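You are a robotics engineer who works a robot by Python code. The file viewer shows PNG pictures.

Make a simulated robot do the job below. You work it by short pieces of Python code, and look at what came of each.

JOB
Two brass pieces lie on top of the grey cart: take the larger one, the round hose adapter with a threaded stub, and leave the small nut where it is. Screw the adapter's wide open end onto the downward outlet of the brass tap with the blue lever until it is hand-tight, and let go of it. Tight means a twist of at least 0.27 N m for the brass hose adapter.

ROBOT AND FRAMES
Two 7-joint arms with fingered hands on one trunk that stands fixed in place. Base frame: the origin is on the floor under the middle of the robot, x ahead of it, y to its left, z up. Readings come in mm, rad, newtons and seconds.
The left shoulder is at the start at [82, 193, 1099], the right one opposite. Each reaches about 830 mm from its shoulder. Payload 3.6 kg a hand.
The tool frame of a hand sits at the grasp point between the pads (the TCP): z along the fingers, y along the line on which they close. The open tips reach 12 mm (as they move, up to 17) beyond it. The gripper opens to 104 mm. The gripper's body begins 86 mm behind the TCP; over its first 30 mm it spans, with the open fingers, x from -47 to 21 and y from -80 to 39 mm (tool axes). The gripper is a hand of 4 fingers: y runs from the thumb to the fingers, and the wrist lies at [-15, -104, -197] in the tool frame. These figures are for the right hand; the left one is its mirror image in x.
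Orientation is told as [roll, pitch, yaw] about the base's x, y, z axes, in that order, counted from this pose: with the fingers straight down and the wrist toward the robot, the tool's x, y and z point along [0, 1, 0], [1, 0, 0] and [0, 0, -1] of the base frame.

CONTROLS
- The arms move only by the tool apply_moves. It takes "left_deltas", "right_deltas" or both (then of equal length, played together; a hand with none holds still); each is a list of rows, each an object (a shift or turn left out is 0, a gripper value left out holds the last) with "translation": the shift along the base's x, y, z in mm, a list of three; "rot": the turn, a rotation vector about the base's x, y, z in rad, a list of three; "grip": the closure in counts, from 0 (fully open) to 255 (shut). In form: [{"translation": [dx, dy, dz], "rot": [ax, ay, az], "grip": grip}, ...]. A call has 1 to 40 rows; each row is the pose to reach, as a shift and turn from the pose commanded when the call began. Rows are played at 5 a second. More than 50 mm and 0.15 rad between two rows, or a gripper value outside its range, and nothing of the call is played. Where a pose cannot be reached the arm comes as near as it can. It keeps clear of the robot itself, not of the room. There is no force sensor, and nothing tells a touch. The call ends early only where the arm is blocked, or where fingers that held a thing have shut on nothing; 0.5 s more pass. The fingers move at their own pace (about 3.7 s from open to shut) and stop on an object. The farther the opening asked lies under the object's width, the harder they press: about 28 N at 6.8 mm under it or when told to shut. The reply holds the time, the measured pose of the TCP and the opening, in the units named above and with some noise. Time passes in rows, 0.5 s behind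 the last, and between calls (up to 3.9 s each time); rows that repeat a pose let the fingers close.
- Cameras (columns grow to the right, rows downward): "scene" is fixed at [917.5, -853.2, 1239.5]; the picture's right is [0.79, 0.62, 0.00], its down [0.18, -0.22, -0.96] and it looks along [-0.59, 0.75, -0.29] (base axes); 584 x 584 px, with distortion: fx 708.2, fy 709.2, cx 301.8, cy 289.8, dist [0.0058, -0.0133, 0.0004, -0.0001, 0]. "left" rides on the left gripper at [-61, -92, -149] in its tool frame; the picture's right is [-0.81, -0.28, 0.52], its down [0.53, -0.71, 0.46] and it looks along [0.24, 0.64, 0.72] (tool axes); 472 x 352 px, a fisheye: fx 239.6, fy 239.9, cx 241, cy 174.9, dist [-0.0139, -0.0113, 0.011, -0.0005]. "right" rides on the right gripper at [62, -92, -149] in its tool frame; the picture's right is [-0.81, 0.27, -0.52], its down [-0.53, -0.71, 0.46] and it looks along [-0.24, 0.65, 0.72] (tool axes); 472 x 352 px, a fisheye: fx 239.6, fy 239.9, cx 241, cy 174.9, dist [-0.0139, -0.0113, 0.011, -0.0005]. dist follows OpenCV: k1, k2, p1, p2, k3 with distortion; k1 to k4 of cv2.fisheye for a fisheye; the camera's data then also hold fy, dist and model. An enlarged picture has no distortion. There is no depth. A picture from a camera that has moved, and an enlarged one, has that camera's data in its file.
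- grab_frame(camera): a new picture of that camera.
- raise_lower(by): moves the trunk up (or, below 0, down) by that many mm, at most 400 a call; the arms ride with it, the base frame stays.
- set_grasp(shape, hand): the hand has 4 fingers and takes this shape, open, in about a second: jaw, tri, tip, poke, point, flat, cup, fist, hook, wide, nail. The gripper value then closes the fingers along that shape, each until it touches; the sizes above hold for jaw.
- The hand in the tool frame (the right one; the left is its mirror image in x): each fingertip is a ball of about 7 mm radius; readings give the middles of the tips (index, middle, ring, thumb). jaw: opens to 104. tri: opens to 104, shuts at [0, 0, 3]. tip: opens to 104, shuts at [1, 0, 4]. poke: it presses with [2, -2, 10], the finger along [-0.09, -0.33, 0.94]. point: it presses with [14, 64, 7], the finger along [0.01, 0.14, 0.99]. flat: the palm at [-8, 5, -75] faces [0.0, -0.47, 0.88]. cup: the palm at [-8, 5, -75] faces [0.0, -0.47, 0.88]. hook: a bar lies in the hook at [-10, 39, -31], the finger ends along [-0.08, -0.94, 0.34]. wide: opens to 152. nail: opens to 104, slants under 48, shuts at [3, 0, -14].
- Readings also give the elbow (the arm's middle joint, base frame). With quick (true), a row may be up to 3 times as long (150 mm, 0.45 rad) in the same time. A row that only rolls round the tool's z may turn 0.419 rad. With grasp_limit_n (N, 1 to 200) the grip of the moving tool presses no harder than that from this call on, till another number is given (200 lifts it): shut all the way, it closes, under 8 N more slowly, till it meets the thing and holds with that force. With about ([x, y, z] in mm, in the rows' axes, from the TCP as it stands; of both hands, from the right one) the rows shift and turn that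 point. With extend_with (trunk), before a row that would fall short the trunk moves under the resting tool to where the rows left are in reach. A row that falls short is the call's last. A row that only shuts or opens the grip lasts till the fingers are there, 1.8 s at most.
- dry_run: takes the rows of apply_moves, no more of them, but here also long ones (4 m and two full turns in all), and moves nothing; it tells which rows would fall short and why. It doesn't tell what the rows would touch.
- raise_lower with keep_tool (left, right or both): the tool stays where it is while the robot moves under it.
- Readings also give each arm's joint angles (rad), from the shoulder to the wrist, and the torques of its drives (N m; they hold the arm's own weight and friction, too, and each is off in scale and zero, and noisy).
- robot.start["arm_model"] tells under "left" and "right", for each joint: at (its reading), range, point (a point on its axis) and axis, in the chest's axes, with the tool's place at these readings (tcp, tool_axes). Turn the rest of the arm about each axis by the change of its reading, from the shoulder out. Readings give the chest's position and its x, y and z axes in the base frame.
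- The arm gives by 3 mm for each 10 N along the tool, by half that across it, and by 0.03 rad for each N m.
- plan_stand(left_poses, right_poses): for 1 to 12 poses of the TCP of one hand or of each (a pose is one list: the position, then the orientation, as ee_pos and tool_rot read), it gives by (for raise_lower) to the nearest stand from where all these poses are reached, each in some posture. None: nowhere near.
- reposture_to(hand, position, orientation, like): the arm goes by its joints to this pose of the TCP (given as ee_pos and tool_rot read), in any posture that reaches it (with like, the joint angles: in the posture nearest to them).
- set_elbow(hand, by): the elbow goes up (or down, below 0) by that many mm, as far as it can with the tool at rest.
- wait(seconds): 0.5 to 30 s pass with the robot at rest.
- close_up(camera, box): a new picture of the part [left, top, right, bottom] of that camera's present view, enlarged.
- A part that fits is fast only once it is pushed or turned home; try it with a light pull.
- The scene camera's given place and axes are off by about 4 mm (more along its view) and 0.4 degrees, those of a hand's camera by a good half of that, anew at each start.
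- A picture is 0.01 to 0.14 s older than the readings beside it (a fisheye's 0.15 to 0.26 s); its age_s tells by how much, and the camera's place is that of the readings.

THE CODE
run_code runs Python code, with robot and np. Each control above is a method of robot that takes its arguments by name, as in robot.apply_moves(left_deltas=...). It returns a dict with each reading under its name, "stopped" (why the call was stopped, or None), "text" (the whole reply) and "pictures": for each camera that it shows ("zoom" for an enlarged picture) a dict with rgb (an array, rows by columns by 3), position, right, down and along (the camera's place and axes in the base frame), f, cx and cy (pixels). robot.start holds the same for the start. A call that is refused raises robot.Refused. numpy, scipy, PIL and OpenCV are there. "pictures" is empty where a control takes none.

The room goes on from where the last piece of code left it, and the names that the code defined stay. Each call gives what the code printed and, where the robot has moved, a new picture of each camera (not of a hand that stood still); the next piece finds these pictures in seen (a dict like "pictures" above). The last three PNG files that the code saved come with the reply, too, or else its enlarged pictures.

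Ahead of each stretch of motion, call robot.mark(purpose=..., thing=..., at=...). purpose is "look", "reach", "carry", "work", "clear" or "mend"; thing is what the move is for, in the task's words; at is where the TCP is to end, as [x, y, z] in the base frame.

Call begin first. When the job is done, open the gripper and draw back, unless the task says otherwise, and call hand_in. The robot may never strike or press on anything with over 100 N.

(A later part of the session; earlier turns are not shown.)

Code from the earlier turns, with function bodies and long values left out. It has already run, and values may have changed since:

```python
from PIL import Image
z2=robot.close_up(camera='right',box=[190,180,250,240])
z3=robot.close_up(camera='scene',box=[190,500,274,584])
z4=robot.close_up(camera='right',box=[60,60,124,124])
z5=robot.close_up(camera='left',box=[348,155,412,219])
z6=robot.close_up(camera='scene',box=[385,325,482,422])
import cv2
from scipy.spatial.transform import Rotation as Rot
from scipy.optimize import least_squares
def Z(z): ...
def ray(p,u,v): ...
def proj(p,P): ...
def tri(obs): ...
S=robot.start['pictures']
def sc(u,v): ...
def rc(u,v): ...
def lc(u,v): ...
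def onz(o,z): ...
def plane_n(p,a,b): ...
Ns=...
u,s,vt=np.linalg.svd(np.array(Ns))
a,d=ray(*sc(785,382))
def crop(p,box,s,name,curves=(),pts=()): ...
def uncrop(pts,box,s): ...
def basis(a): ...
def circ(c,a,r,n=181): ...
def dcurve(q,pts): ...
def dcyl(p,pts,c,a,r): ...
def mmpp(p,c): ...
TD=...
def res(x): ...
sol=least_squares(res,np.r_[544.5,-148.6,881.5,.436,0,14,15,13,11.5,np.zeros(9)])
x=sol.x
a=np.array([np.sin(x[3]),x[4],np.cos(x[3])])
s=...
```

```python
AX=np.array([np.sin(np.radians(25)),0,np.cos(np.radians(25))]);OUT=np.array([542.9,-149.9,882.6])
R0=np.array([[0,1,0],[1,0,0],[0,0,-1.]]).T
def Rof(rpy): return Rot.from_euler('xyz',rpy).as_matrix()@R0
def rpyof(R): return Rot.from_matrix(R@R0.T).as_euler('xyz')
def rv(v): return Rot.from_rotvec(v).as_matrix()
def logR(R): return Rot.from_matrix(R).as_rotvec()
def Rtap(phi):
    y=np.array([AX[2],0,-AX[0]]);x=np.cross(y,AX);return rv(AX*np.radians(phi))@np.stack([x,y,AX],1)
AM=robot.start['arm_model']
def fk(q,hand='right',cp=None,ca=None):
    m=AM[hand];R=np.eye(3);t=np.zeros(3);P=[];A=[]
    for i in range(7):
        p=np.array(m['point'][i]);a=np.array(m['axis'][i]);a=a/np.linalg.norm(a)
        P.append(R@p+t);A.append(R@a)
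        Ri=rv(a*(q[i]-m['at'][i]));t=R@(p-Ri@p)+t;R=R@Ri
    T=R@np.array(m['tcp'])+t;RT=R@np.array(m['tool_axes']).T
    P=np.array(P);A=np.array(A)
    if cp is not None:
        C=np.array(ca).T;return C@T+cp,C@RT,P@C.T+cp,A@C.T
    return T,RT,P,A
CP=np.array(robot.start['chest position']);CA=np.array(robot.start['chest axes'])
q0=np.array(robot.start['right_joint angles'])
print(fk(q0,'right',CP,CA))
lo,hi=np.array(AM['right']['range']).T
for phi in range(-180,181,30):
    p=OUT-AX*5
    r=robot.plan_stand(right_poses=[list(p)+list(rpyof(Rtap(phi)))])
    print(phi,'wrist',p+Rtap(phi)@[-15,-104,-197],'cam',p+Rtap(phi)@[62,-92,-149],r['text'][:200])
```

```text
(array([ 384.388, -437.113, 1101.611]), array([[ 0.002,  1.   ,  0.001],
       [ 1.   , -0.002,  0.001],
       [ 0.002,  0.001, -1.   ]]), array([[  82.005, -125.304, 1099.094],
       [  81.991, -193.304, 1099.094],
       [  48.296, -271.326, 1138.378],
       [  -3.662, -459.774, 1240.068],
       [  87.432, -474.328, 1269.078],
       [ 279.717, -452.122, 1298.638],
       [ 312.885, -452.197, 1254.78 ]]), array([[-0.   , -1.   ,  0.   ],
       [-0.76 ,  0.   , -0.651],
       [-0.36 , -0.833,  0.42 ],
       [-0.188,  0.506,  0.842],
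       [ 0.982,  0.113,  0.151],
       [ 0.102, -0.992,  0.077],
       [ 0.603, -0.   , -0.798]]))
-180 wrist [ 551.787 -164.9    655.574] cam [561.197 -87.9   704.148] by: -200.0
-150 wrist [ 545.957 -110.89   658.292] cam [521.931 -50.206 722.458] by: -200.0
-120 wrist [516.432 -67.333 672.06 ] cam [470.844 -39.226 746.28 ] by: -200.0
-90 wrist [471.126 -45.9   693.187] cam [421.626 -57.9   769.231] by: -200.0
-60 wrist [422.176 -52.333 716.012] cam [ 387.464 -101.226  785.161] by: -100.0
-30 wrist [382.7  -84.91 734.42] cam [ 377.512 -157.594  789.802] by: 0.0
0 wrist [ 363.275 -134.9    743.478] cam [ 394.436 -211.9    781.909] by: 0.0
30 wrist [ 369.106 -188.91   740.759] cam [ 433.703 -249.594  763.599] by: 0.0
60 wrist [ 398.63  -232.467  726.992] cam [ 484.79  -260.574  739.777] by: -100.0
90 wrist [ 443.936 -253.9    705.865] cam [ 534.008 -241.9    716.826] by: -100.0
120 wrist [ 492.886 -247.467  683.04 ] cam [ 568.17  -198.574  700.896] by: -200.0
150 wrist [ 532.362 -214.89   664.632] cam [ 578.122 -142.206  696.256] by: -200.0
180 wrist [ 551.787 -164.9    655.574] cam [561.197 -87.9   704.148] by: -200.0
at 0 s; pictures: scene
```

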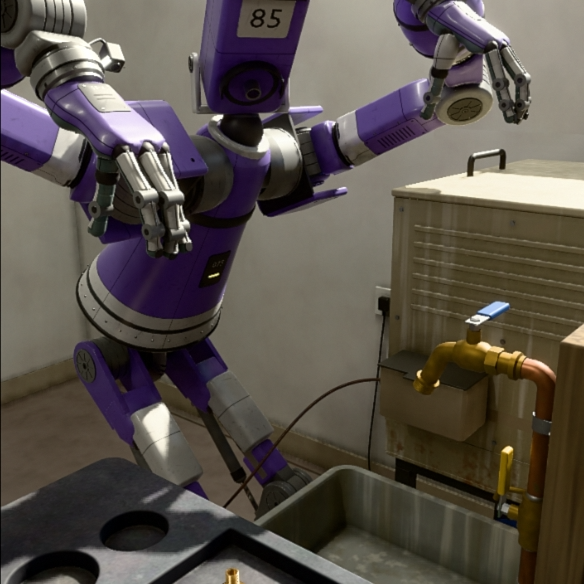

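```python
def ik(p,R,qs,cp,ca=CA,w=0.02,hand='right',elb=None,we=0.0):
    l,h=np.array(AM[hand]['range']).T
    def f(q):
        T,RT,P,A=fk(q,hand,cp,ca)
        r=np.r_[(T-p)/10,logR(RT@R.T)*20,w*(q-qs)]
        if elb is not None: r=np.r_[r,we*(P[3]-elb)]
        return r
    s=least_squares(f,np.clip(qs,l+.011,h-.011),bounds=(l+.01,h-.01))
    T,RT,P,A=fk(s.x,hand,cp,ca)
    return s.x,np.linalg.norm(T-p),np.linalg.norm(logR(RT@R.T)),P
rng=np.random.default_rng(0)
PG=np.array([565,-503,826.])
for drop in (0,150):
    cp=CP-[0,0,drop]
    print('drop',drop)
    for yaw in (-.6,-.3,0,.3,.6):
        q,e1,e2,P=ik(PG,Rof([0,0,yaw]),q0,cp);print(' grasp',yaw,q,round(e1,1),round(e2,3),P[3])
for drop in (100,200):
    cp=CP-[0,0,drop]
    for seed in ([.8,.3,0,1.2,0,1,0],[.8,.3,0,1.2,0,-1,0],[.8,.3,0,1.2,2,-1,2],[.8,.3,0,1.2,2,-1,-2],[.8,.3,0,1.2,-2,1,2],[.8,.3,0,1.2,-2,1,-2]):
        q,e1,e2,P=ik(OUT-5*AX,Rtap(0),np.array(seed,float),cp,w=.001,elb=np.array([100,-330,800-drop]),we=.001)
        print(drop,q,round(e1,1),round(e2,3),P[3])
```

```text
drop 0
 grasp -0.6 [ 1.318  1.227 -0.738  1.521  0.837 -1.152  0.879] 0.0 0.0 [ 181.865 -480.464 1023.025]
 grasp -0.3 [ 1.297  1.273 -0.73   1.467  1.065 -0.978  0.484] 0.0 0.0 [ 171.446 -485.859 1031.042]
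 grasp 0 [ 1.325  1.274 -0.743  1.354  1.363 -0.911 -0.016] 0.0 0.0 [ 173.082 -485.91  1033.474]
 grasp 0.3 [ 1.381  1.217 -0.729  1.181  1.615 -1.006 -0.532] 0.0 0.0 [ 188.571 -479.265 1027.752]
 grasp 0.6 [ 1.497  1.112 -0.726  0.941  1.73  -1.217 -0.981] 0.0 0.0 [ 219.471 -464.471 1022.995]
drop 150
 grasp -0.6 [ 0.101  2.43  -0.131  1.522  1.956 -0.527  0.854] 0.0 0.0 [ 213.608 -400.045 1144.425]
 grasp -0.3 [ 1.668  1.268 -0.702  1.469  1.136 -1.363  0.379] 0.0 0.0 [ 191.032 -485.501  918.23 ]
 grasp 0 [ 1.686  1.265 -0.697  1.356  1.342 -1.316 -0.016] 0.0 0.0 [ 192.118 -485.273  919.981]
 grasp 0.3 [ 1.753  1.214 -0.712  1.183  1.514 -1.377 -0.427] 0.0 0.0 [ 207.61  -479.101  921.487]
 grasp 0.6 [ 1.872  1.119 -0.751  0.943  1.609 -1.525 -0.828] 0.0 0.0 [ 236.351 -465.292  928.645]
100 [ 0.463 -0.194 -0.046  1.956 -0.344  0.213 -2.992] 0.0 0.0 [  78.026 -131.736  691.825]
100 [ 0.654  0.415 -0.569  1.956 -1.691 -0.686 -1.287] 0.0 0.0 [ 130.715 -304.655  710.214]
100 [ 0.463 -0.184 -0.053  1.956  2.852 -0.209  0.101] 0.0 0.0 [  78.103 -134.547  691.274]
100 [ 0.463 -0.184 -0.053  1.956  2.852 -0.209  0.101] 0.0 0.0 [  78.103 -134.547  691.274]
100 [ 0.654  0.415 -0.569  1.956  1.45   0.686  1.854] 0.0 0.0 [ 130.737 -304.623  710.206]
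100 [ 0.463 -0.194 -0.046  1.956 -0.344  0.213 -2.992] 0.0 0.0 [  78.026 -131.736  691.825]
200 [ 0.58  -0.237 -0.07   2.194 -2.852  0.165 -0.528] 0.0 0.0 [ 113.983 -117.97   596.569]
200 [ 0.749  0.375 -0.477  2.194 -1.161 -0.625 -1.861] 0.0 0.0 [ 159.949 -295.042  613.094]
200 [ 0.749  0.375 -0.477  2.194  1.981  0.625  1.281] 0.0 0.0 [ 159.976 -295.012  613.09 ]
200 [ 0.749  0.375 -0.477  2.194  1.981  0.625  1.281] 0.0 0.0 [ 159.972 -295.005  613.087]
200 [ 0.585 -0.181 -0.103  2.194 -0.058 -0.158  2.992] 0.0 0.0 [ 115.46  -134.312  593.12 ]
200 [ 0.749  0.375 -0.477  2.194 -1.161 -0.625 -1.861] 0.0 0.0 [ 159.946 -295.035  613.091]
at 0 s; pictures: none, as the robot has not moved
```

```python
def trace(drop,seed,elb,phis):
    cp=CP-[0,0,drop];q=np.array(seed,float);out=[]
    for phi in phis:
        q,e1,e2,P=ik(OUT-5*AX,Rtap(phi),q,cp,w=.01,elb=elb,we=.001)
        out.append((phi,q,e1,e2,P))
    return out
for drop in (100,160):
  for nm,seed in (('A',[.65,.4,-.57,1.95,-1.7,-.7,-1.3]),('B',[.65,.4,-.57,1.95,1.45,.7,1.85])):
    print(drop,nm);elb=np.array([130,-380,850-drop])
    o=trace(drop,seed,elb,range(0,-181,-10))[::-1]+trace(drop,seed,elb,range(10,181,10))
    for phi,q,e1,e2,P in o[::3]: print('  ',phi,q,round(e1,1),round(e2,3),P[3].round())
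```

```text
100 A
   -180 [ 1.171  0.051 -0.256  0.731 -2.852 -1.997 -2.992] 23.0 0.27 [ 282. -202.  758.]
   -150 [ 1.16  -0.091 -0.166  0.726 -2.821 -1.997 -2.771] 0.1 0.001 [ 278. -160.  757.]
   -120 [ 1.194  0.126 -0.868  0.968 -2.053 -1.997 -2.644] 0.0 0.0 [ 280. -210.  757.]
   -90 [ 1.127  0.216 -0.967  1.279 -1.814 -1.832 -2.369] 0.0 0.0 [ 260. -237.  745.]
   -60 [ 1.031  0.323 -0.973  1.579 -1.655 -1.591 -2.086] 0.0 0.0 [ 232. -269.  734.]
   -30 [ 0.93   0.457 -0.932  1.82  -1.536 -1.292 -1.759] 0.0 0.0 [ 200. -310.  733.]
   0 [ 0.816  0.587 -0.816  1.956 -1.537 -0.925 -1.302] 0.0 0.0 [ 167. -348.  740.]
   30 [ 0.721  0.66  -0.651  1.948 -1.918 -0.593 -0.48 ] 0.0 0.0 [ 143. -371.  748.]
   60 [ 0.722  0.655 -0.536  1.8   -2.698 -0.649  0.715] 0.0 0.0 [ 145. -372.  749.]
   90 [ 0.896  0.666 -0.665  1.55  -2.852 -1.061  1.312] 0.0 0.0 [ 186. -372.  763.]
   120 [ 1.073  0.56  -0.781  1.247 -2.852 -1.496  1.763] 0.0 0.0 [ 233. -342.  768.]
   150 [ 1.176  0.357 -0.743  0.938 -2.822 -1.865  2.266] 0.0 0.0 [ 270. -284.  765.]
   180 [ 1.159  0.116 -0.434  0.798 -2.852 -1.997  2.898] 3.3 0.025 [ 277. -217.  755.]
100 B
   -180 [ 1.139 -0.019 -0.084  0.769  0.012  1.997 -0.08 ] 2.2 0.016 [ 274. -185.  752.]
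   -150 [ 1.161 -0.092 -0.165  0.726  0.32   1.997  0.371] 0.1 0.001 [ 279. -160.  757.]
   -120 [ 1.194  0.126 -0.867  0.968  1.089  1.997  0.497] 0.0 0.0 [ 280. -210.  757.]
   -90 [ 1.128  0.216 -0.966  1.278  1.328  1.832  0.773] 0.0 0.0 [ 260. -237.  745.]
   -60 [ 1.031  0.323 -0.973  1.578  1.486  1.591  1.055] 0.0 0.0 [ 232. -269.  734.]
   -30 [ 0.93   0.456 -0.932  1.82   1.606  1.292  1.383] 0.0 0.0 [ 200. -310.  733.]
   0 [ 0.816  0.587 -0.816  1.956  1.605  0.925  1.84 ] 0.0 0.0 [ 167. -348.  740.]
   30 [ 0.721  0.66  -0.651  1.948  1.224  0.593  2.662] 0.0 0.0 [ 143. -371.  748.]
   60 [ 1.705  0.909 -1.942  1.938  1.57   1.287  2.992] 17.4 0.167 [ 271. -423.  899.]
   90 [ 0.73   0.347 -0.193  1.55   2.852 -1.061  1.745] 0.0 0.0 [ 157. -294.  712.]
   120 [ 0.892  0.222 -0.143  1.247  2.852 -1.497  2.17 ] 0.0 0.0 [ 206. -258.  719.]
   150 [ 1.053  0.036  0.015  0.938  2.852 -1.859  2.652] 0.0 0.0 [ 252. -205.  736.]
   180 [ 1.143 -0.129  0.182  0.772  2.852 -1.997  2.992] 14.8 0.171 [ 274. -158.  754.]
160 A
   -180 [ 1.28   0.056 -0.264  0.729 -2.852 -1.997 -2.992] 28.2 0.276 [ 307. -203.  721.]
   -150 [ 1.138  0.055 -0.426  1.048 -2.625 -1.812 -2.992] 0.0 0.0 [ 272. -198.  690.]
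   -120 [ 1.219  0.21  -0.878  1.22  -2.049 -1.879 -2.823] 0.0 0.0 [ 284. -237.  703.]
   -90 [ 1.146  0.251 -0.909  1.476 -1.824 -1.722 -2.53 ] 0.0 0.0 [ 265. -249.  690.]
   -60 [ 1.06   0.336 -0.911  1.747 -1.615 -1.51  -2.256] 0.0 0.0 [ 240. -274.  681.]
   -30 [ 0.962  0.455 -0.858  1.977 -1.429 -1.231 -1.95 ] 0.0 0.0 [ 210. -311.  678.]
   0 [ 0.842  0.578 -0.724  2.111 -1.33  -0.858 -1.543] 0.0 0.0 [ 176. -347.  683.]
   30 [ 0.734  0.648 -0.538  2.105 -1.61  -0.45  -0.776] 0.0 0.0 [ 149. -370.  689.]
   60 [ 0.725  0.65  -0.42   1.961 -2.721 -0.451  0.78 ] 0.0 0.0 [ 148. -373.  691.]
   90 [ 0.894  0.701 -0.564  1.726 -2.852 -0.885  1.372] 0.0 0.0 [ 184. -383.  711.]
   120 [ 1.059  0.611 -0.678  1.454 -2.852 -1.31   1.812] 0.0 0.0 [ 227. -357.  715.]
   150 [ 1.148  0.423 -0.658  1.201 -2.826 -1.649  2.281] 0.0 0.0 [ 261. -305.  707.]
   180 [ 1.243  0.303 -0.758  1.041 -2.587 -1.886  2.69 ] 0.0 0.0 [ 288. -267.  715.]
160 B
   -180 [ 1.243  0.303 -0.757  1.04   0.555  1.886 -0.451] 0.0 0.0 [ 288. -267.  715.]
   -150 [ 1.261  0.224 -0.828  1.048  0.835  1.954 -0.035] 0.0 0.0 [ 294. -242.  713.]
   -120 [ 1.219  0.21  -0.878  1.219  1.092  1.879  0.319] 0.0 0.0 [ 284. -236.  703.]
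   -90 [ 1.146  0.251 -0.909  1.476  1.318  1.722  0.612] 0.0 0.0 [ 265. -249.  691.]
   -60 [ 1.061  0.336 -0.91   1.747  1.526  1.51   0.886] 0.0 0.0 [ 240. -274.  681.]
   -30 [ 0.962  0.455 -0.858  1.977  1.713  1.231  1.192] 0.0 0.0 [ 210. -311.  678.]
   0 [ 0.842  0.577 -0.724  2.11   1.812  0.858  1.599] 0.0 0.0 [ 176. -347.  683.]
   30 [ 0.734  0.648 -0.538  2.105  1.531  0.45   2.366] 0.0 0.0 [ 149. -370.  689.]
   60 [ 1.536  1.017 -1.56   2.071  1.569  1.017  2.992] 12.6 0.131 [ 238. -443.  832.]
   90 [ 0.754  0.392 -0.179  1.726  2.852 -0.885  1.833] 0.0 0.0 [ 163. -308.  659.]
   120 [ 0.89   0.243 -0.118  1.454  2.852 -1.31   2.256] 0.0 0.0 [ 205. -265.  660.]
   150 [ 1.019  0.028  0.032  1.201  2.852 -1.643  2.729] 0.0 0.0 [ 243. -203.  671.]
   180 [ 1.195 -0.156  0.188  0.875  2.852 -1.923  2.992] 20.0 0.19 [ 286. -150.  705.]
at 0 s; pictures: none, as the robot has not moved
```

```python
print('cooler far bottom',tri([lc(860,708),rc(183,290)]),'near bottom',tri([lc(915,840),sc(772,905)]))
n=plane_n(S['left'],lc(720,1045)[1:],lc(662,820)[1:]);a,d=ray(*sc(785,382))
X=a+d*(n@(S['left']['position']-a))/(n@d);print('corner',X)
print('handle feet',onz(sc(941,350),X[2]),onz(sc(1005,336),X[2]), 'far',onz(sc(1050,320),X[2]))
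ql=np.array(robot.start['left_joint angles']);T,RT,P,A=fk(ql,'left',CP,CA);print(P,proj(S['scene'],P)*2)
a,d=ray(*sc(590,970));print('knee',a+d*(110-a[1])/d[1])
for drop in (0,50,75):
    elb=np.array([130,-330,830-drop]);seed=[.65,.4,-.57,1.95,1.45,.7,1.85]
    o=trace(drop,seed,elb,range(0,-131,-10))[::-1]+trace(drop,seed,elb,range(10,61,10))
    print(drop)
    for phi,q,e1,e2,P in o:
        if e1<3: print('  ',phi,q,round(e1,1),round(e2,3),P[3].round())
zz=robot.close_up(camera='scene',box=[330,0,584,254])
```

```text
cooler far bottom (array([729.961, 135.718, 584.239]), [0.2, 0.2]) near bottom (array([469.449,  51.59 , 707.308]), [81.24, 81.24])
corner [ 322.741  138.536 1065.742]
handle feet [ 334.139  402.077 1065.742] [ 336.996  544.503 1065.742] far [ 316.069  717.935 1065.742]
[[  82.055  123.896 1099.094]
 [  82.069  191.896 1099.094]
 [ 164.937  219.993 1132.5  ]
 [ 359.637  261.445 1226.801]
 [ 387.321  192.195 1288.232]
 [ 391.296   28.258 1395.375]
 [ 424.251   28.375 1351.43 ]] [[546.395 321.239]
 [593.705 314.914]
 [684.337 281.024]
 [907.549 173.757]
 [904.091  91.432]
 [804.882 -89.9  ]
 [846.186 -21.439]]
knee [140.56  110.    468.542]
0
   -100 [ 1.152 -0.109 -0.625  0.486  1.069  1.997  1.185] 0.1 0.0 [ 271. -142.  854.]
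   -90 [ 1.119  0.021 -0.923  0.73   1.328  1.957  1.169] 0.0 0.0 [ 260. -176.  842.]
   -80 [ 1.061  0.082 -0.937  0.905  1.341  1.856  1.223] 0.0 0.0 [ 245. -195.  831.]
   -70 [ 1.012  0.138 -0.945  1.052  1.358  1.755  1.294] 0.0 0.0 [ 231. -213.  824.]
   -60 [ 0.967  0.192 -0.949  1.179  1.376  1.653  1.377] 0.0 0.0 [ 218. -229.  819.]
   -50 [ 0.926  0.244 -0.947  1.291  1.39   1.548  1.471] 0.0 0.0 [ 205. -246.  816.]
   -40 [ 0.886  0.296 -0.938  1.387  1.398  1.439  1.578] 0.0 0.0 [ 193. -262.  814.]
   -30 [ 0.848  0.346 -0.921  1.469  1.394  1.326  1.7  ] 0.0 0.0 [ 181. -277.  814.]
   -20 [ 0.81   0.393 -0.896  1.535  1.374  1.211  1.84 ] 0.0 0.0 [ 170. -292.  815.]
   -10 [ 0.774  0.436 -0.862  1.585  1.332  1.094  2.005] 0.0 0.0 [ 160. -305.  817.]
   0 [ 0.739  0.471 -0.819  1.617  1.259  0.981  2.201] 0.0 0.0 [ 150. -316.  819.]
   10 [ 0.708  0.498 -0.77   1.632  1.145  0.88   2.438] 0.0 0.0 [ 142. -325.  821.]
   20 [ 0.683  0.516 -0.716  1.628  0.984  0.803  2.721] 0.0 0.0 [ 135. -330.  822.]
   30 [ 0.706  0.562 -0.735  1.607  0.867  0.803  2.992] 0.0 0.0 [ 140. -343.  830.]
   40 [ 1.251  0.773 -1.567  1.568  1.33   1.241  2.992] 0.1 0.0 [ 235. -390.  910.]
50
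   -130 [ 1.181 -0.3    0.391  0.55   0.016  1.997  0.929] 2.8 0.018 [ 277. -112.  818.]
   -120 [ 1.143 -0.109 -0.386  0.624  0.728  1.997  0.827] 0.1 0.0 [ 272. -148.  804.]
   -110 [ 1.145  0.021 -0.773  0.783  1.097  1.997  0.813] 0.0 0.0 [ 269. -180.  798.]
   -100 [ 1.118  0.078 -0.865  0.925  1.207  1.938  0.875] 0.0 0.0 [ 261. -196.  792.]
   -90 [ 1.073  0.116 -0.879  1.057  1.251  1.85   0.955] 0.0 0.0 [ 249. -207.  784.]
   -80 [ 1.031  0.156 -0.89   1.18   1.293  1.759  1.038] 0.0 0.0 [ 237. -219.  778.]
   -70 [ 0.99   0.197 -0.896  1.295  1.334  1.666  1.124] 0.0 0.0 [ 225. -232.  773.]
   -60 [ 0.95   0.24  -0.897  1.402  1.372  1.569  1.216] 0.0 0.0 [ 213. -245.  769.]
   -50 [ 0.911  0.285 -0.892  1.499  1.404  1.467  1.315] 0.0 0.0 [ 201. -259.  767.]
   -40 [ 0.872  0.33  -0.879  1.585  1.43   1.359  1.423] 0.0 0.0 [ 190. -273.  766.]
   -30 [ 0.833  0.376 -0.858  1.66   1.445  1.245  1.544] 0.0 0.0 [ 178. -287.  766.]
   -20 [ 0.794  0.419 -0.828  1.722  1.445  1.124  1.682] 0.0 0.0 [ 166. -300.  767.]
   -10 [ 0.754  0.457 -0.787  1.769  1.422  1.     1.843] 0.0 0.0 [ 155. -313.  769.]
   0 [ 0.715  0.49  -0.738  1.8    1.365  0.874  2.037] 0.0 0.0 [ 144. -323.  771.]
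   10 [ 0.68   0.514 -0.682  1.814  1.261  0.756  2.278] 0.0 0.0 [ 135. -331.  772.]
   20 [ 0.651  0.529 -0.622  1.811  1.091  0.658  2.584] 0.0 0.0 [ 128. -336.  774.]
   30 [ 0.631  0.534 -0.563  1.791  0.849  0.6    2.958] 0.0 0.0 [ 123. -339.  775.]
   40 [ 0.947  0.793 -1.047  1.754  1.153  0.902  2.992] 0.0 0.0 [ 183. -398.  834.]
75
   -130 [ 1.149 -0.072 -0.394  0.703  0.658  1.997  0.622] 0.1 0.0 [ 274. -160.  779.]
   -120 [ 1.157  0.033 -0.71   0.822  0.975  1.997  0.632] 0.0 0.0 [ 273. -184.  776.]
   -110 [ 1.144  0.086 -0.826  0.942  1.119  1.958  0.698] 0.0 0.0 [ 268. -199.  772.]
   -100 [ 1.103  0.113 -0.843  1.061  1.176  1.879  0.787] 0.0 0.0 [ 257. -207.  765.]
   -90 [ 1.064  0.144 -0.856  1.176  1.23   1.797  0.873] 0.0 0.0 [ 247. -216.  758.]
   -80 [ 1.025  0.178 -0.866  1.288  1.282  1.711  0.96 ] 0.0 0.0 [ 235. -227.  753.]
   -70 [ 0.987  0.215 -0.871  1.394  1.332  1.622  1.049] 0.0 0.0 [ 224. -238.  748.]
   -60 [ 0.949  0.254 -0.871  1.495  1.378  1.527  1.142] 0.0 0.0 [ 213. -250.  745.]
   -50 [ 0.91   0.296 -0.864  1.587  1.419  1.427  1.24 ] 0.0 0.0 [ 201. -263.  743.]
   -40 [ 0.872  0.339 -0.85   1.671  1.454  1.321  1.347] 0.0 0.0 [ 190. -276.  742.]
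   -30 [ 0.832  0.382 -0.827  1.743  1.48   1.207  1.465] 0.0 0.0 [ 178. -290.  742.]
   -20 [ 0.792  0.423 -0.795  1.804  1.491  1.085  1.599] 0.0 0.0 [ 166. -302.  743.]
   -10 [ 0.751  0.46  -0.752  1.85   1.479  0.957  1.755] 0.0 0.0 [ 155. -314.  744.]
   0 [ 0.71   0.491 -0.699  1.881  1.435  0.826  1.944] 0.0 0.0 [ 144. -324.  746.]
   10 [ 0.673  0.514 -0.64   1.895  1.34   0.699  2.183] 0.0 0.0 [ 134. -332.  748.]
   20 [ 0.643  0.528 -0.578  1.892  1.17   0.589  2.495] 0.0 0.0 [ 126. -337.  749.]
   30 [ 0.622  0.533 -0.518  1.873  0.906  0.52   2.897] 0.0 0.0 [ 121. -339.  750.]
   40 [ 0.846  0.768 -0.86   1.837  1.108  0.76   2.992] 0.0 0.0 [ 165. -394.  798.]
at 0 s; pictures: 023_zoom.png
```

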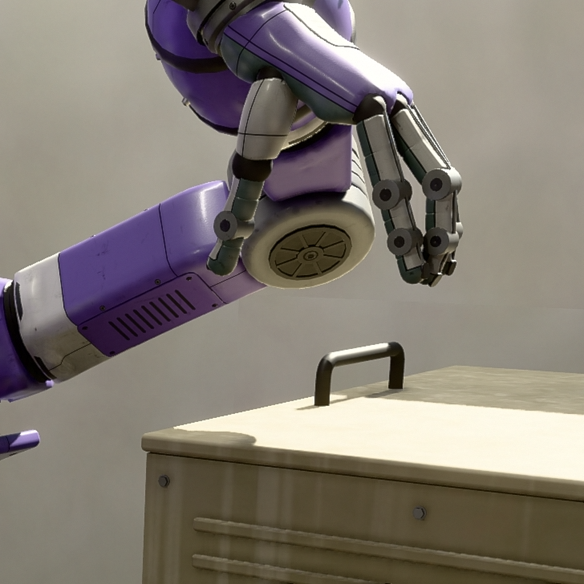

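```python
elb=np.array([130,-330,830]);seed=[.65,.4,-.57,1.95,-1.7,-.7,-1.3]
oA=trace(0,seed,elb,range(0,-101,-10))[::-1]+trace(0,seed,elb,range(10,141,10))
for phi,q,e1,e2,P in oA: print('  ',phi,q,round(e1,1),round(e2,3),P[3].round())
PRE=OUT-45*AX
qL,*_=ik(np.array([555,-490,930.]),Rof([0,0,0]),q0,CP)
qA,*_=ik(PRE,Rtap(-70),[o[1] for o in oA if o[0]==-70][0],CP);print(qL,qA,_)
```

```text
-100 [ 1.151 -0.109 -0.627  0.487 -2.071 -1.997 -1.957] 0.1 0.0 [ 271. -142.  854.]
   -90 [ 1.119  0.021 -0.924  0.73  -1.813 -1.957 -1.973] 0.0 0.0 [ 260. -177.  842.]
   -80 [ 1.061  0.082 -0.937  0.906 -1.801 -1.856 -1.919] 0.0 0.0 [ 245. -196.  831.]
   -70 [ 1.012  0.138 -0.946  1.052 -1.783 -1.755 -1.848] 0.0 0.0 [ 231. -213.  824.]
   -60 [ 0.967  0.192 -0.949  1.18  -1.765 -1.653 -1.765] 0.0 0.0 [ 218. -230.  819.]
   -50 [ 0.926  0.245 -0.947  1.291 -1.751 -1.548 -1.671] 0.0 0.0 [ 205. -246.  816.]
   -40 [ 0.886  0.296 -0.938  1.387 -1.744 -1.439 -1.564] 0.0 0.0 [ 193. -262.  814.]
   -30 [ 0.848  0.346 -0.922  1.469 -1.747 -1.326 -1.442] 0.0 0.0 [ 181. -277.  814.]
   -20 [ 0.81   0.393 -0.896  1.535 -1.767 -1.211 -1.301] 0.0 0.0 [ 170. -292.  815.]
   -10 [ 0.774  0.436 -0.862  1.585 -1.809 -1.094 -1.137] 0.0 0.0 [ 160. -305.  817.]
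   0 [ 0.739  0.471 -0.819  1.617 -1.883 -0.981 -0.94 ] 0.0 0.0 [ 150. -316.  819.]
   10 [ 0.708  0.498 -0.77   1.632 -1.996 -0.88  -0.704] 0.0 0.0 [ 142. -325.  821.]
   20 [ 0.683  0.516 -0.716  1.628 -2.158 -0.803 -0.421] 0.0 0.0 [ 135. -330.  822.]
   30 [ 0.667  0.522 -0.662  1.607 -2.362 -0.763 -0.096] 0.0 0.0 [ 132. -333.  823.]
   40 [ 0.663  0.52  -0.611  1.567 -2.583 -0.772  0.244] 0.0 0.0 [ 131. -334.  823.]
   50 [ 0.672  0.509 -0.567  1.511 -2.783 -0.832  0.563] 0.0 0.0 [ 135. -332.  823.]
   60 [ 0.724  0.531 -0.604  1.439 -2.852 -0.944  0.781] 0.0 0.0 [ 148. -337.  828.]
   70 [ 0.803  0.558 -0.69   1.351 -2.852 -1.081  0.942] 0.0 0.0 [ 167. -343.  837.]
   80 [ 0.883  0.562 -0.771  1.249 -2.852 -1.229  1.098] 0.0 0.0 [ 186. -342.  844.]
   90 [ 0.961  0.543 -0.841  1.132 -2.852 -1.385  1.251] 0.0 0.0 [ 206. -336.  849.]
   100 [ 1.033  0.501 -0.894  0.998 -2.852 -1.548  1.406] 0.0 0.0 [ 225. -323.  852.]
   110 [ 1.099  0.437 -0.927  0.842 -2.852 -1.718  1.567] 0.0 0.0 [ 245. -304.  855.]
   120 [ 1.166  0.347 -0.933  0.648 -2.852 -1.901  1.743] 0.0 0.0 [ 265. -277.  859.]
   130 [ 1.186  0.296 -0.9    0.568 -2.852 -1.997  1.916] 4.3 0.03 [ 273. -262.  860.]
   140 [ 1.155  0.291 -0.839  0.627 -2.852 -1.997  2.08 ] 11.7 0.083 [ 267. -262.  855.]
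[ 1.489  1.33  -0.666  1.475  1.359 -1.174  0.059] [ 0.986  0.094 -0.956  0.913 -1.791 -1.817 -1.738] [np.float64(8.133972939774262e-05), np.float64(4.6641060238828305e-07), array([[  82.005, -125.304, 1099.094],
       [  81.991, -193.304, 1099.094],
       [ 119.571, -202.046, 1013.783],
       [ 223.628, -198.848,  819.571],
       [ 286.3  , -161.449,  756.131],
       [ 420.961,  -46.736,  672.188],
       [ 449.791,  -77.771,  707.249]])]
at 0 s; pictures: none, as the robot has not moved
```

```python
BOX={'cart':([295,-1070,0],[865,-415,835]),'basin':([300,-335,0],[670,35,615]),'post':([690,-195,0],[810,-105,992]),
     'tap':([528,-166,875],[700,-133,960]),'lever':([592,-162,960],[618,-70,990]),'valve':([625,-170,735],[700,-108,842]),
     'cooler':([315,130,0],[740,800,1068]),'cbox':([355,40,690],[515,140,802])}
def dbox(p,b):
    l,h=np.array(b[0]),np.array(b[1]);d=np.maximum(l-p,p-h)
    return np.linalg.norm(np.maximum(d,0),axis=-1)+np.minimum(d.max(-1),0)
HS=np.array([[-2,0,5,20],[-10,25,0,22],[0,-25,0,12],[-10,45,-45,35],[0,-45,-50,20],[-12,-5,-95,45],[-15,-50,-130,48],[62,-92,-149,30],[-15,-104,-197,65]])
def spheres(q,cp=CP,ca=CA):
    T,RT,P,A=fk(q,'right',cp,ca)
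    c=np.vstack([T+HS[:,:3]@RT.T,P[3],P[4],(P[4]+P[5])/2]);r=np.r_[HS[:,3],75,60,60]
    return c,r,T,RT,P
def clear(q):
    c,r,*_=spheres(q);d={k:(dbox(c,b)-r).min() for k,b in BOX.items()};k=min(d,key=d.get);return k,round(d[k])
LIFT=np.array([565,-500,875.]);PHI0=-70
qL,*_=ik(LIFT,Rof([0,0,0]),q0,CP)
PRE=OUT-38*AX
qA,*_=ik(PRE,Rtap(PHI0),[o[1] for o in oA if o[0]==-70][0],CP)
N=12
def cost(x):
    Q=np.vstack([qL,x.reshape(-1,7),qA]);r=[];Ts=[];Rs=[]
    for i,q in enumerate(Q):
        c,rad,T,RT,P=spheres(q);Ts.append(T);Rs.append(RT)
        m=min(70,20+35*min(i,N-i))
        for k,b in BOX.items():
            mm=15 if k=='basin' else m
            r+=list(np.maximum(0,mm-(dbox(c,b)-rad))/40)
    Ts=np.array(Ts);W=np.array([logR(Rs[i+1]@Rs[i].T) for i in range(N)])
    return np.r_[r,np.diff(Q,axis=0).ravel()*.8,np.diff(Ts,axis=0).ravel()/90,W.ravel()*1.2,np.diff(Ts,2,axis=0).ravel()/80,np.diff(W,axis=0).ravel(),3*np.maximum(0,Q[:,5]+.7)]
s=least_squares(cost,np.linspace(qL,qA,N+1)[1:-1].ravel(),bounds=(np.tile(lo+.15,N-1),np.tile(hi-.15,N-1)),max_nfev=25)
QP=np.vstack([qL,s.x.reshape(-1,7),qA]);tot=0;prev=None
for q in QP:
    c,r,T,RT,P=spheres(q)
    if prev is not None: tot+=np.linalg.norm(logR(RT@prev.T))
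    prev=RT;print(q,T.round(),'z',RT[:,2].round(2),'el',P[3].round(),'wr',P[5].round(),clear(q))
print(tot)
```

```text
[ 1.41   1.296 -0.712  1.395  1.36  -1.035  0.008] [ 565. -500.  875.] z [ 0. -0. -1.] el [ 173. -488. 1047.] wr [ 461. -515. 1072.] ('cart', 15)
[ 1.406  1.306 -0.647  1.624  1.143 -1.174 -0.032] [ 556. -478.  908.] z [ 0.01 -0.27 -0.96] el [ 171. -490. 1050.] wr [ 453. -458. 1106.] ('cart', 49)
[ 1.375  1.287 -0.608  1.828  0.939 -1.303 -0.106] [ 546. -456.  925.] z [ 0.06 -0.51 -0.85] el [ 173. -488. 1045.] wr [ 440. -399. 1114.] ('cart', 67)
[ 1.314  1.252 -0.597  2.012  0.726 -1.415 -0.202] [ 535. -433.  929.] z [ 0.15 -0.71 -0.69] el [ 177. -484. 1032.] wr [ 421. -345. 1100.] ('cart', 72)
[ 1.234  1.205 -0.613  2.169  0.496 -1.513 -0.328] [ 523. -410.  927.] z [ 0.25 -0.84 -0.49] el [ 179. -479. 1013.] wr [ 397. -297. 1073.] ('cart', 70)
[ 1.139  1.15  -0.657  2.29   0.245 -1.587 -0.485] [ 511. -388.  921.] z [ 0.36 -0.89 -0.27] el [ 179. -471.  990.] wr [ 370. -259. 1038.] ('cart', 69)
[ 1.035  1.088 -0.725  2.36  -0.025 -1.633 -0.669] [ 499. -366.  911.] z [ 0.46 -0.88 -0.06] el [ 174. -461.  964.] wr [ 344. -229.  998.] ('cart', 69)
[ 0.939  1.    -0.815  2.363 -0.317 -1.668 -0.872] [ 487. -343.  896.] z [ 0.53 -0.83  0.14] el [ 168. -444.  932.] wr [ 324. -201.  953.] ('cart', 59)
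[ 0.79   0.723 -0.797  2.2   -0.766 -1.694 -1.188] [ 481. -316.  878.] z [ 0.48 -0.79  0.38] el [ 156. -384.  862.] wr [ 328. -153.  891.] ('cart', 65)
[ 0.801  0.573 -0.906  1.941 -1.091 -1.73  -1.33 ] [ 480. -288.  861.] z [ 0.43 -0.67  0.61] el [ 162. -343.  836.] wr [ 342. -117.  822.] ('tap', 72)
[ 0.826  0.439 -0.96   1.633 -1.359 -1.757 -1.447] [ 484. -257.  847.] z [ 0.39 -0.47  0.79] el [ 172. -304.  820.] wr [361. -94. 755.] ('cbox', 70)
[ 0.879  0.298 -0.975  1.304 -1.59  -1.783 -1.575] [ 496. -215.  840.] z [ 0.39 -0.22  0.9 ] el [ 190. -262.  813.] wr [385. -79. 701.] ('basin', 22)
[ 0.99   0.103 -0.955  0.941 -1.79  -1.806 -1.759] [ 527. -150.  848.] z [0.42 0.   0.91] el [ 225. -202.  820.] wr [424. -47. 679.] ('basin', -1)
3.790843887428063
at 0 s; pictures: none, as the robot has not moved
```

```python
z7=robot.close_up(camera='scene',box=[210,310,500,584])
z8=robot.close_up(camera='left',box=[230,232,400,352])
z9=robot.close_up(camera='right',box=[0,80,150,352])
for y in (90,0,-100,-200):
    print(y,[ (lambda a,d:(a+d*(y-a[1])/d[1]).round())(*ray(*sc(*q))) for q in [(760,760),(650,790),(540,905),(450,1010)]])
```

```text
90 [array([341.,  90., 756.]), array([227.,  90., 695.]), array([ 93.,  90., 533.]), array([-37.,  90., 361.])]
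0 [array([396.,   0., 802.]), array([293.,   0., 747.]), array([172.,   0., 600.]), array([ 54.,   0., 445.])]
-100 [array([ 457., -100.,  853.]), array([ 366., -100.,  805.]), array([ 259., -100.,  675.]), array([ 155., -100.,  538.])]
-200 [array([ 518., -200.,  904.]), array([ 439., -200.,  863.]), array([ 347., -200.,  750.]), array([ 256., -200.,  631.])]
at 0 s; pictures: 024_zoom.png, 025_zoom.png, 026_zoom.png
```

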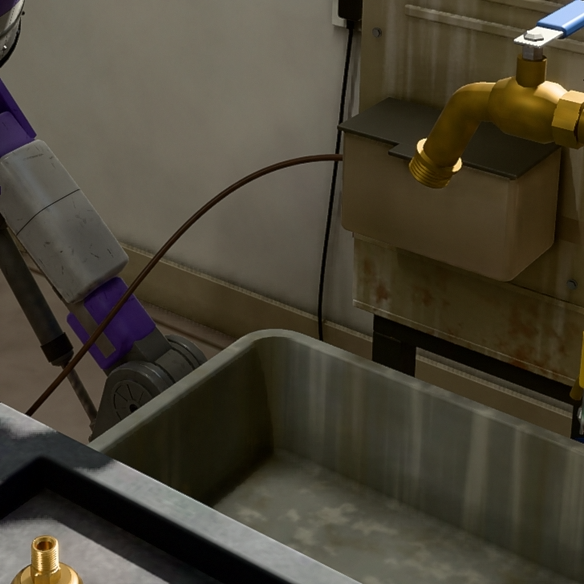

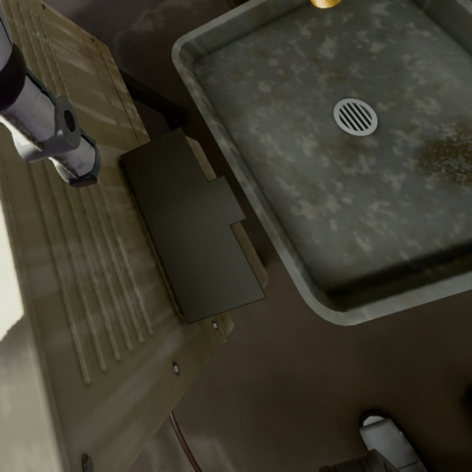

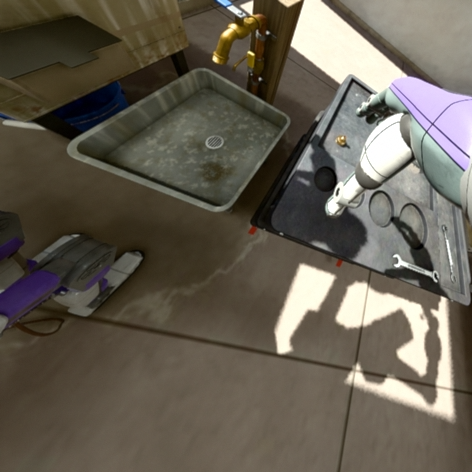

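```python
print(tri([(Z(z7),339,125),(Z(z8),265,297)]),tri([(Z(z7),513,178),(Z(z8),182,128),(Z(z9),122,40)]),tri([(Z(z7),388,151),(Z(z8),245,219),(Z(z9),69,66)]))
CMD={'p':np.array(robot.start['right_ee_pos'],float),'R':Rof([0,0,0])}
def rows_of(poses,grips=None):
    rows=[]
    for i,(p,R) in enumerate(poses):
        d={'translation':[float(v) for v in np.array(p)-CMD['p']],'rot':[float(v) for v in logR(R@CMD['R'].T)]}
        if grips is not None and grips[i] is not None: d['grip']=int(round(grips[i]))
        rows.append(d)
    return rows
poses=[(PG+[0,0,70],R0),(PG,R0)]+[fk(q,'right',CP,CA)[:2] for q in QP]+[(OUT-5*AX,Rtap(f)) for f in range(-70,111,15)]
r=robot.dry_run(right_deltas=rows_of(poses));print(len(poses),r['text'])
```

```text
(array([359.679,  47.63 , 803.686]), [2.99, 2.99]) (array([511.916,  44.107, 800.393]), [3.09, 1.99, 1.83]) (array([415.509,  29.602, 801.232]), [2.9, 1.84, 1.54])
28 every row is in reach
right fingertips at the last pose, as now bent (base frame): [[529.0, -93.0, 887.0], [515.0, -98.0, 895.0], [498.0, -104.0, 898.0], [560.0, -205.0, 872.0]]
at 0 s; pictures: scene
```

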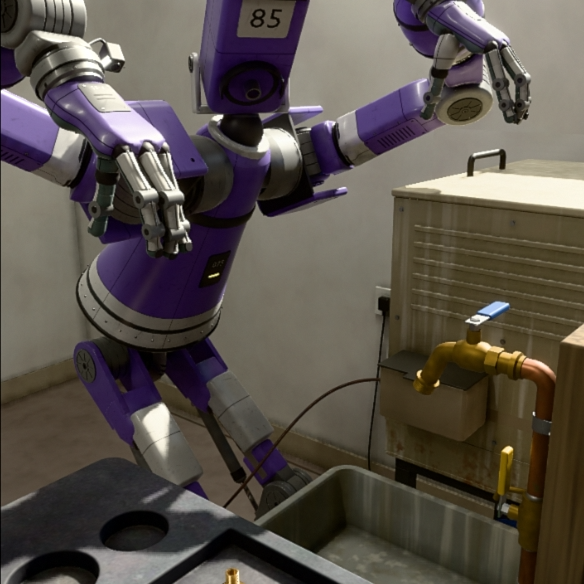

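```python
LOG=[]
def show(r):
    print('t',r['time'],'stopped',r['stopped'])
    for k in ('right_ee_pos','right_tool_rot','right_opening','right_fingertips','right_joint angles','right_joint torques','right_elbow','chest position'): print(' ',k,r.get(k))
def go(poses,grips=None,verbose=True,**kw):
    r=robot.apply_moves(right_deltas=rows_of(poses,grips),**kw)
    if r['stopped'] is None: CMD['p'],CMD['R']=np.array(poses[-1][0],float),poses[-1][1]
    else: print('STOPPED',r['text'])
    LOG.append((dict(CMD),r))
    if verbose: show(r)
    return r
def ease(n):
    t=np.arange(1,n+1)/n;return t*t*(3-2*t)
ABOVE=np.array([564,-501,885.])
robot.mark(purpose='reach',thing='brass hose adapter',at=[564,-501,832])
r=robot.set_grasp(shape='tri',hand='right');show(r)
p0=CMD['p'].copy();c1=np.array([555,-498,1000.])
poses=[((1-t)**2*p0+2*t*(1-t)*c1+t*t*ABOVE,R0) for t in ease(12)]
r1=go(poses,list(np.linspace(10,120,12)))
print(r1['text'])
```

```text
t 0.9 stopped None
  right_ee_pos [384.6, -436.4, 1101.0]
  right_tool_rot [0.001, -0.001, -0.003]
  right_opening 102.1
  right_fingertips [[9.7, 58.3, 3.6], [-9.1, 58.7, 3.7], [-24.7, -8.2, -49.3], [-0.5, -59.6, 2.5]]
  right_joint angles [1.279, 2.157, -0.417, 1.965, 2.044, -1.08, 0.131]
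  right_joint torques [2.03, 11.51, 6.87, -4.72, -0.03, 0.73, 0.04]
  right_elbow [-3.9, -459.8, 1237.7]
  chest position [65.2, -0.7, 1109.9]
t 3.8 stopped None
  right_ee_pos [564.1, -502.1, 886.5]
  right_tool_rot [-0.001, -0.001, -0.003]
  right_opening 53.7
  right_fingertips [[7.6, 35.3, 4.0], [-8.4, 33.6, 4.2], [-24.7, -6.6, -55.9], [-0.3, -32.7, 2.4]]
  right_joint angles [-0.157, 1.963, 0.318, 1.395, 2.012, -0.557, -0.08]
  right_joint torques [9.14, 12.22, 6.84, -3.38, -0.05, 0.83, 0.1]
  right_elbow [185.1, -476.1, 1175.1]
  chest position [65.2, -0.7, 1109.9]
time: 3.8
left_ee_pos: [494.3, 14.7, 1196.5]
left_tool_rot: [0.0, -0.001, 0.002]
left_opening: 103.7
left_shape: jaw
left_fingertips: [[-6.2, 57.8, 3.6], [11.1, 58.7, 4.2], [27.7, 60.2, -0.2], [0.1, -58.9, 2.1]]
left_joint angles: [2.525, 0.305, -1.047, 1.609, 1.314, -2.011, 1.18]
left_joint torques: [13.6, 1.29, 4.82, -1.53, -0.63, 0.21, 0.05]
left_elbow: [359.9, 259.4, 1225.6]
right_ee_pos: [564.1, -502.1, 886.5]
right_tool_rot: [-0.001, -0.001, -0.003]
right_opening: 53.7
right_shape: tri
right_fingertips: [[7.6, 35.3, 4.0], [-8.4, 33.6, 4.2], [-24.7, -6.6, -55.9], [-0.3, -32.7, 2.4]]
right_joint angles: [-0.157, 1.963, 0.318, 1.395, 2.012, -0.557, -0.08]
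right_joint torques: [9.14, 12.22, 6.84, -3.38, -0.05, 0.83, 0.1]
right_elbow: [185.1, -476.1, 1175.1]
right joints allow a turn about the tool's z of: [2.269, -1.047]
trunk travel left (down, up): [-330.0, 206.0]
chest position: [65.2, -0.7, 1109.9]
chest axes: [[0.8415, 0.0, -0.5402], [0.0, 1.0, 0.0], [0.5402, 0.0, 0.8415]]
at 4 s; pictures: scene, right
```

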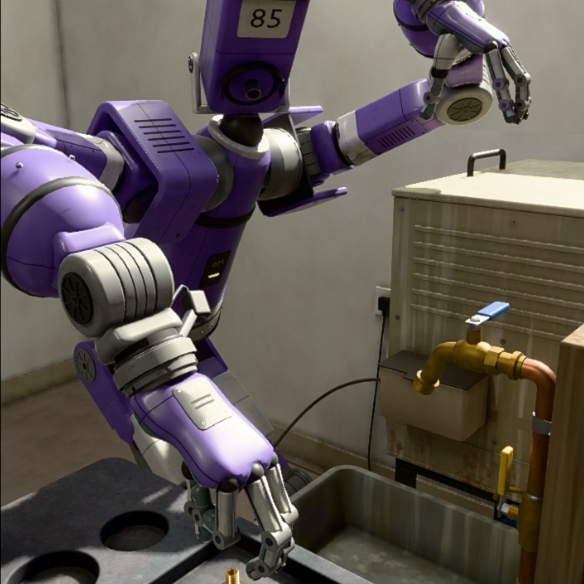

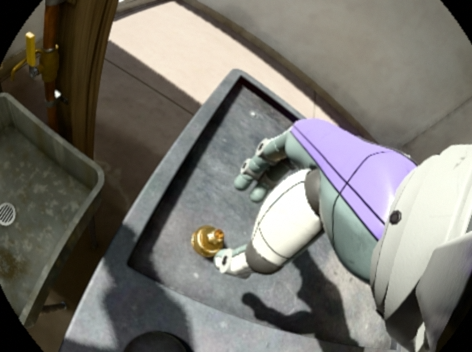

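```python
P1=dict(seen)
y1=robot.close_up(camera='right',box=[175,207,243,275])
y2=robot.close_up(camera='scene',box=[180,464,300,584])
y3=robot.close_up(camera='right',box=[150,130,370,350])
for z in (y1,y2): print({a:b for a,b in Z(z).items() if a!='rgb'})
```

```text
{'position': array([ 472. , -438.9, 1034.8]), 'right': array([ 0.273, -0.811,  0.517]), 'down': array([-0.713, -0.531, -0.457]), 'along': array([ 0.645, -0.244, -0.724]), 'f': 1459.8, 'cx': 450.0, 'cy': -197.1, 'age_s': 0.254}
{'position': array([ 917.5, -853.2, 1239.5]), 'right': array([0.785, 0.619, 0.   ]), 'down': array([ 0.176, -0.224, -0.959]), 'along': array([-0.593,  0.753, -0.285]), 'f': 3450.3, 'cx': 592.8, 'cy': -846.4, 'age_s': 0.129}
at 4 s; pictures: 032_zoom.png, 033_zoom.png, 034_zoom.png
```

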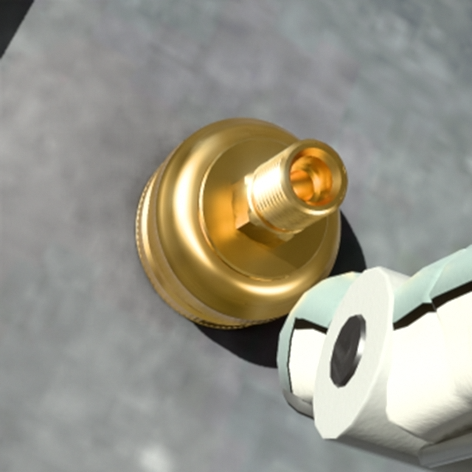

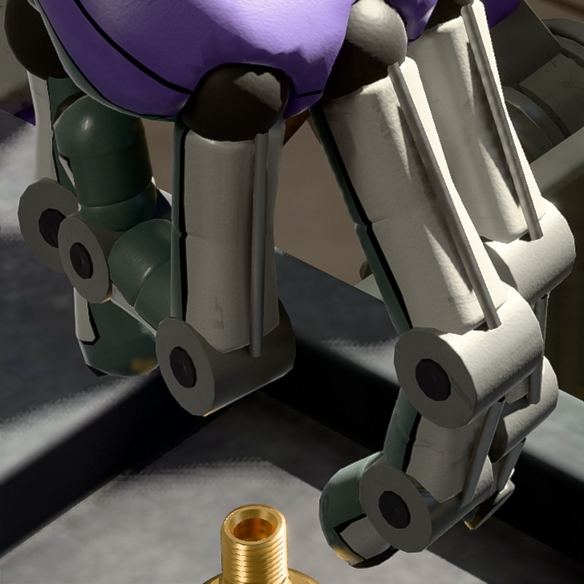

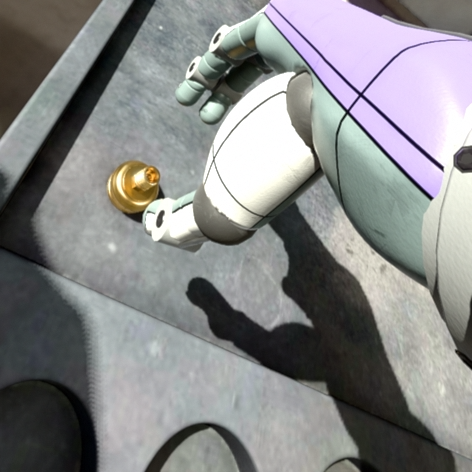

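```python
print(tri([(Z(y1),316,177),(Z(z3),291,499)]),tri([(Z(y1),316,177),(Z(z2),299,175)]),tri([(Z(y1),316,177),(Z(z2),299,175),(Z(z3),291,499)]))
crop(Z(y1),(120,100,380,380),4,'a.png')
crop(Z(z2),(190,135,370,310),6,'b.png')
y4=robot.close_up(camera='right',box=[200,150,330,280])
def tipsW(r): return np.array(r['right_ee_pos'])+np.array(r['right_fingertips'])@Rof(r['right_tool_rot']).T
def ball(p,c,rad=7): return circ(c,np.array(c)-p['position'],rad)
crop(Z(y4),(0,0,472,472),2,'c.png',[ball(Z(y4),c) for c in tipsW(r1)])
crop(Z(y2),(0,112,584,584),2,'d.png',[ball(Z(y2),c) for c in tipsW(r1)])
Image.fromarray(np.hstack([np.array(Image.open('c.png')),np.array(Image.open('d.png'))])).save('c.png')
import os;os.remove('d.png')
```

```text
(array([ 564.552, -501.481,  849.407]), [1.77, 1.77]) (array([ 561.258, -502.184,  854.118]), [1.0, 1.0]) (array([ 564.626, -502.672,  849.9  ]), [1.4, 1.9, 2.57])
at 4 s; pictures: a.png, b.png
```

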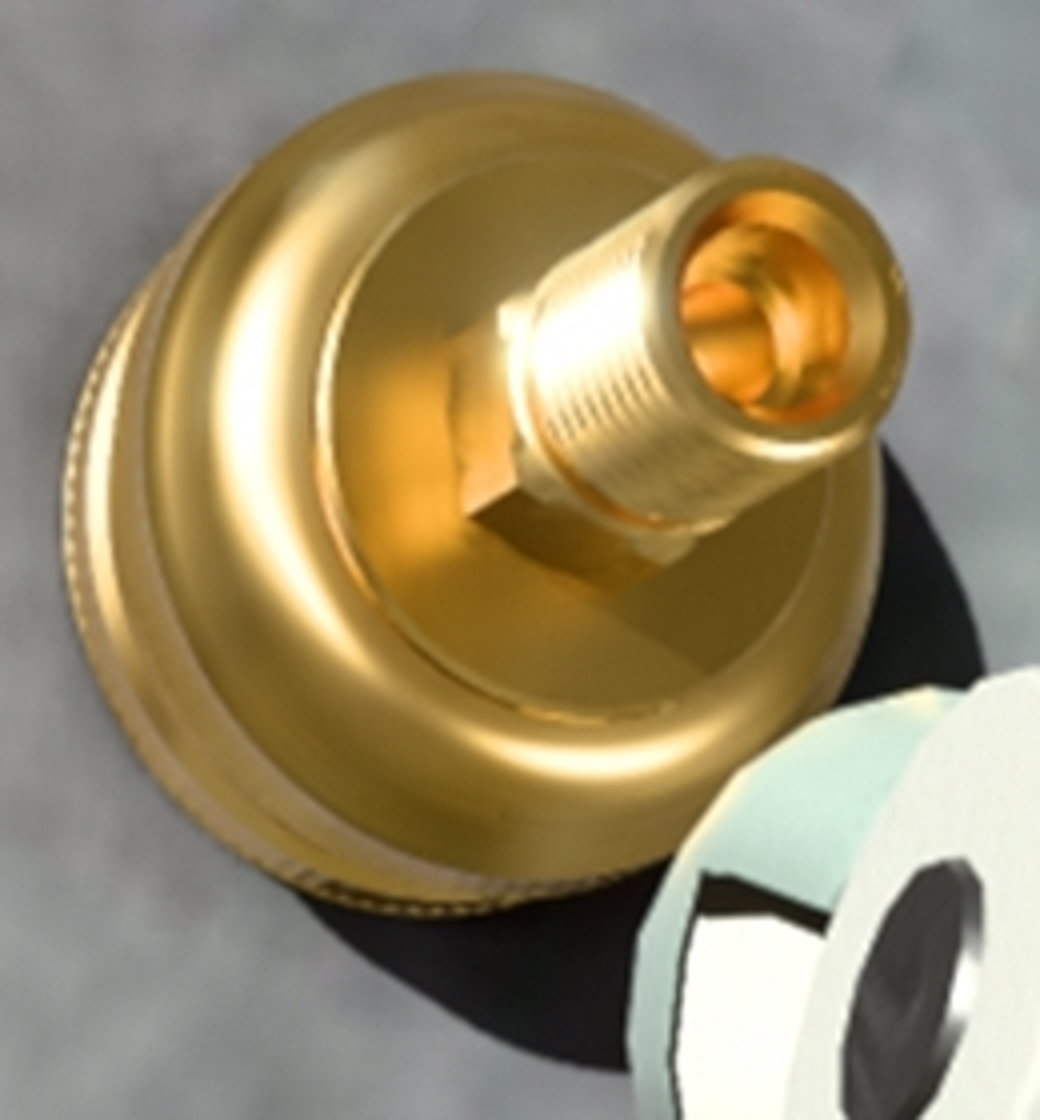

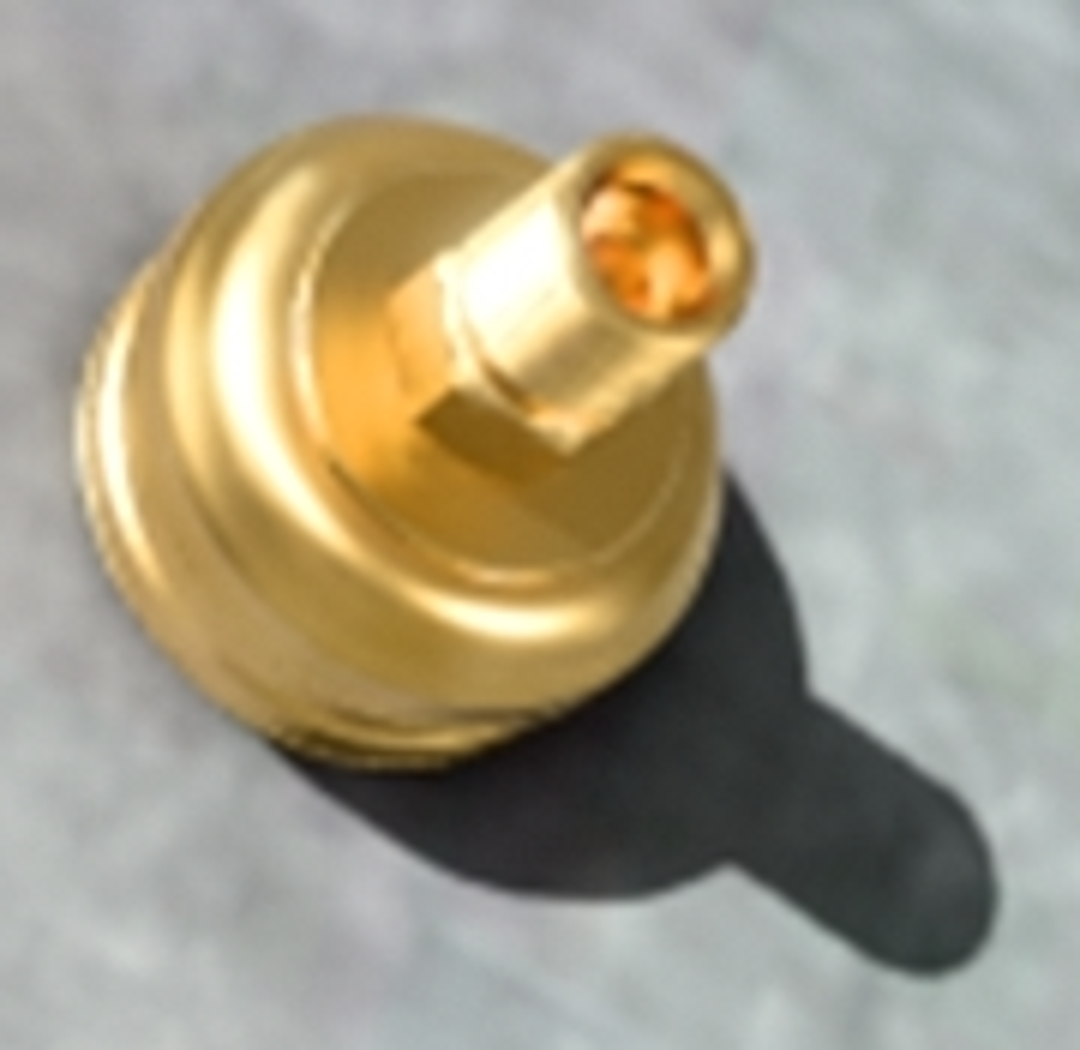

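```python
UP=np.array([0,0,1.])
rings={'top':[(680,215),(720,170),(770,155),(840,180),(890,240),(911,320),(895,400),(850,448),(800,455)],
 'disc':[(325,440),(335,330),(375,245),(450,178),(550,150),(350,545),(420,650),(520,710),(610,718),(720,680),(795,590),(828,490)],
 'shoulder':[(255,163),(340,103),(480,70),(600,92),(700,150),(883,500),(872,600),(840,695)],
 'band':[(148,440),(165,320),(165,570),(225,700),(330,815),(450,872),(560,878)],
 'bottom':[(100,345),(68,440),(57,530),(75,630),(130,740),(210,835),(310,898),(420,920),(500,912)]}
o,d=ray(Z(y1),316,177);C=o+d*(850.5-o[2])/d[2]
f=lambda x:dcurve(proj(Z(y1),circ([x[0],x[1],850.5],UP,x[2])),uncrop(rings['top'],(120,100),4))
s=least_squares(f,[C[0],C[1],5]);print(s.x,np.std(s.fun));C=np.array([s.x[0],s.x[1],850.5]);cs=[circ(C,UP,s.x[2])]
for k,(h,r_) in {'disc':(834,11),'shoulder':(829,15),'band':(826,15),'bottom':(817,15)}.items():
    f=lambda x:dcurve(proj(Z(y1),circ([C[0],C[1],x[0]],UP,x[1])),uncrop(rings[k],(120,100),4))
    s=least_squares(f,[h,r_]);print(k,s.x,np.std(s.fun));cs.append(circ([C[0],C[1],s.x[0]],UP,s.x[1]))
crop(Z(y1),(120,100,380,380),3,'a.png',cs)
crop(Z(y4),(0,0,472,472),2,'b.png',[ball(Z(y4),c) for c in tipsW(r1)])
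crop(Z(y2),(0,112,584,584),2,'c.png',[ball(Z(y2),c) for c in tipsW(r1)])
```

```text
[ 562.872 -502.314    5.253] 0.9987489040674526
disc [833.455  10.536] 0.7813894234932058
shoulder [828.069  15.483] 0.5427784447768292
band [828.646  15.378] 0.6435126033498726
bottom [818.753  14.918] 0.5448755954833752
at 4 s; pictures: a.png, b.png, c.png
```

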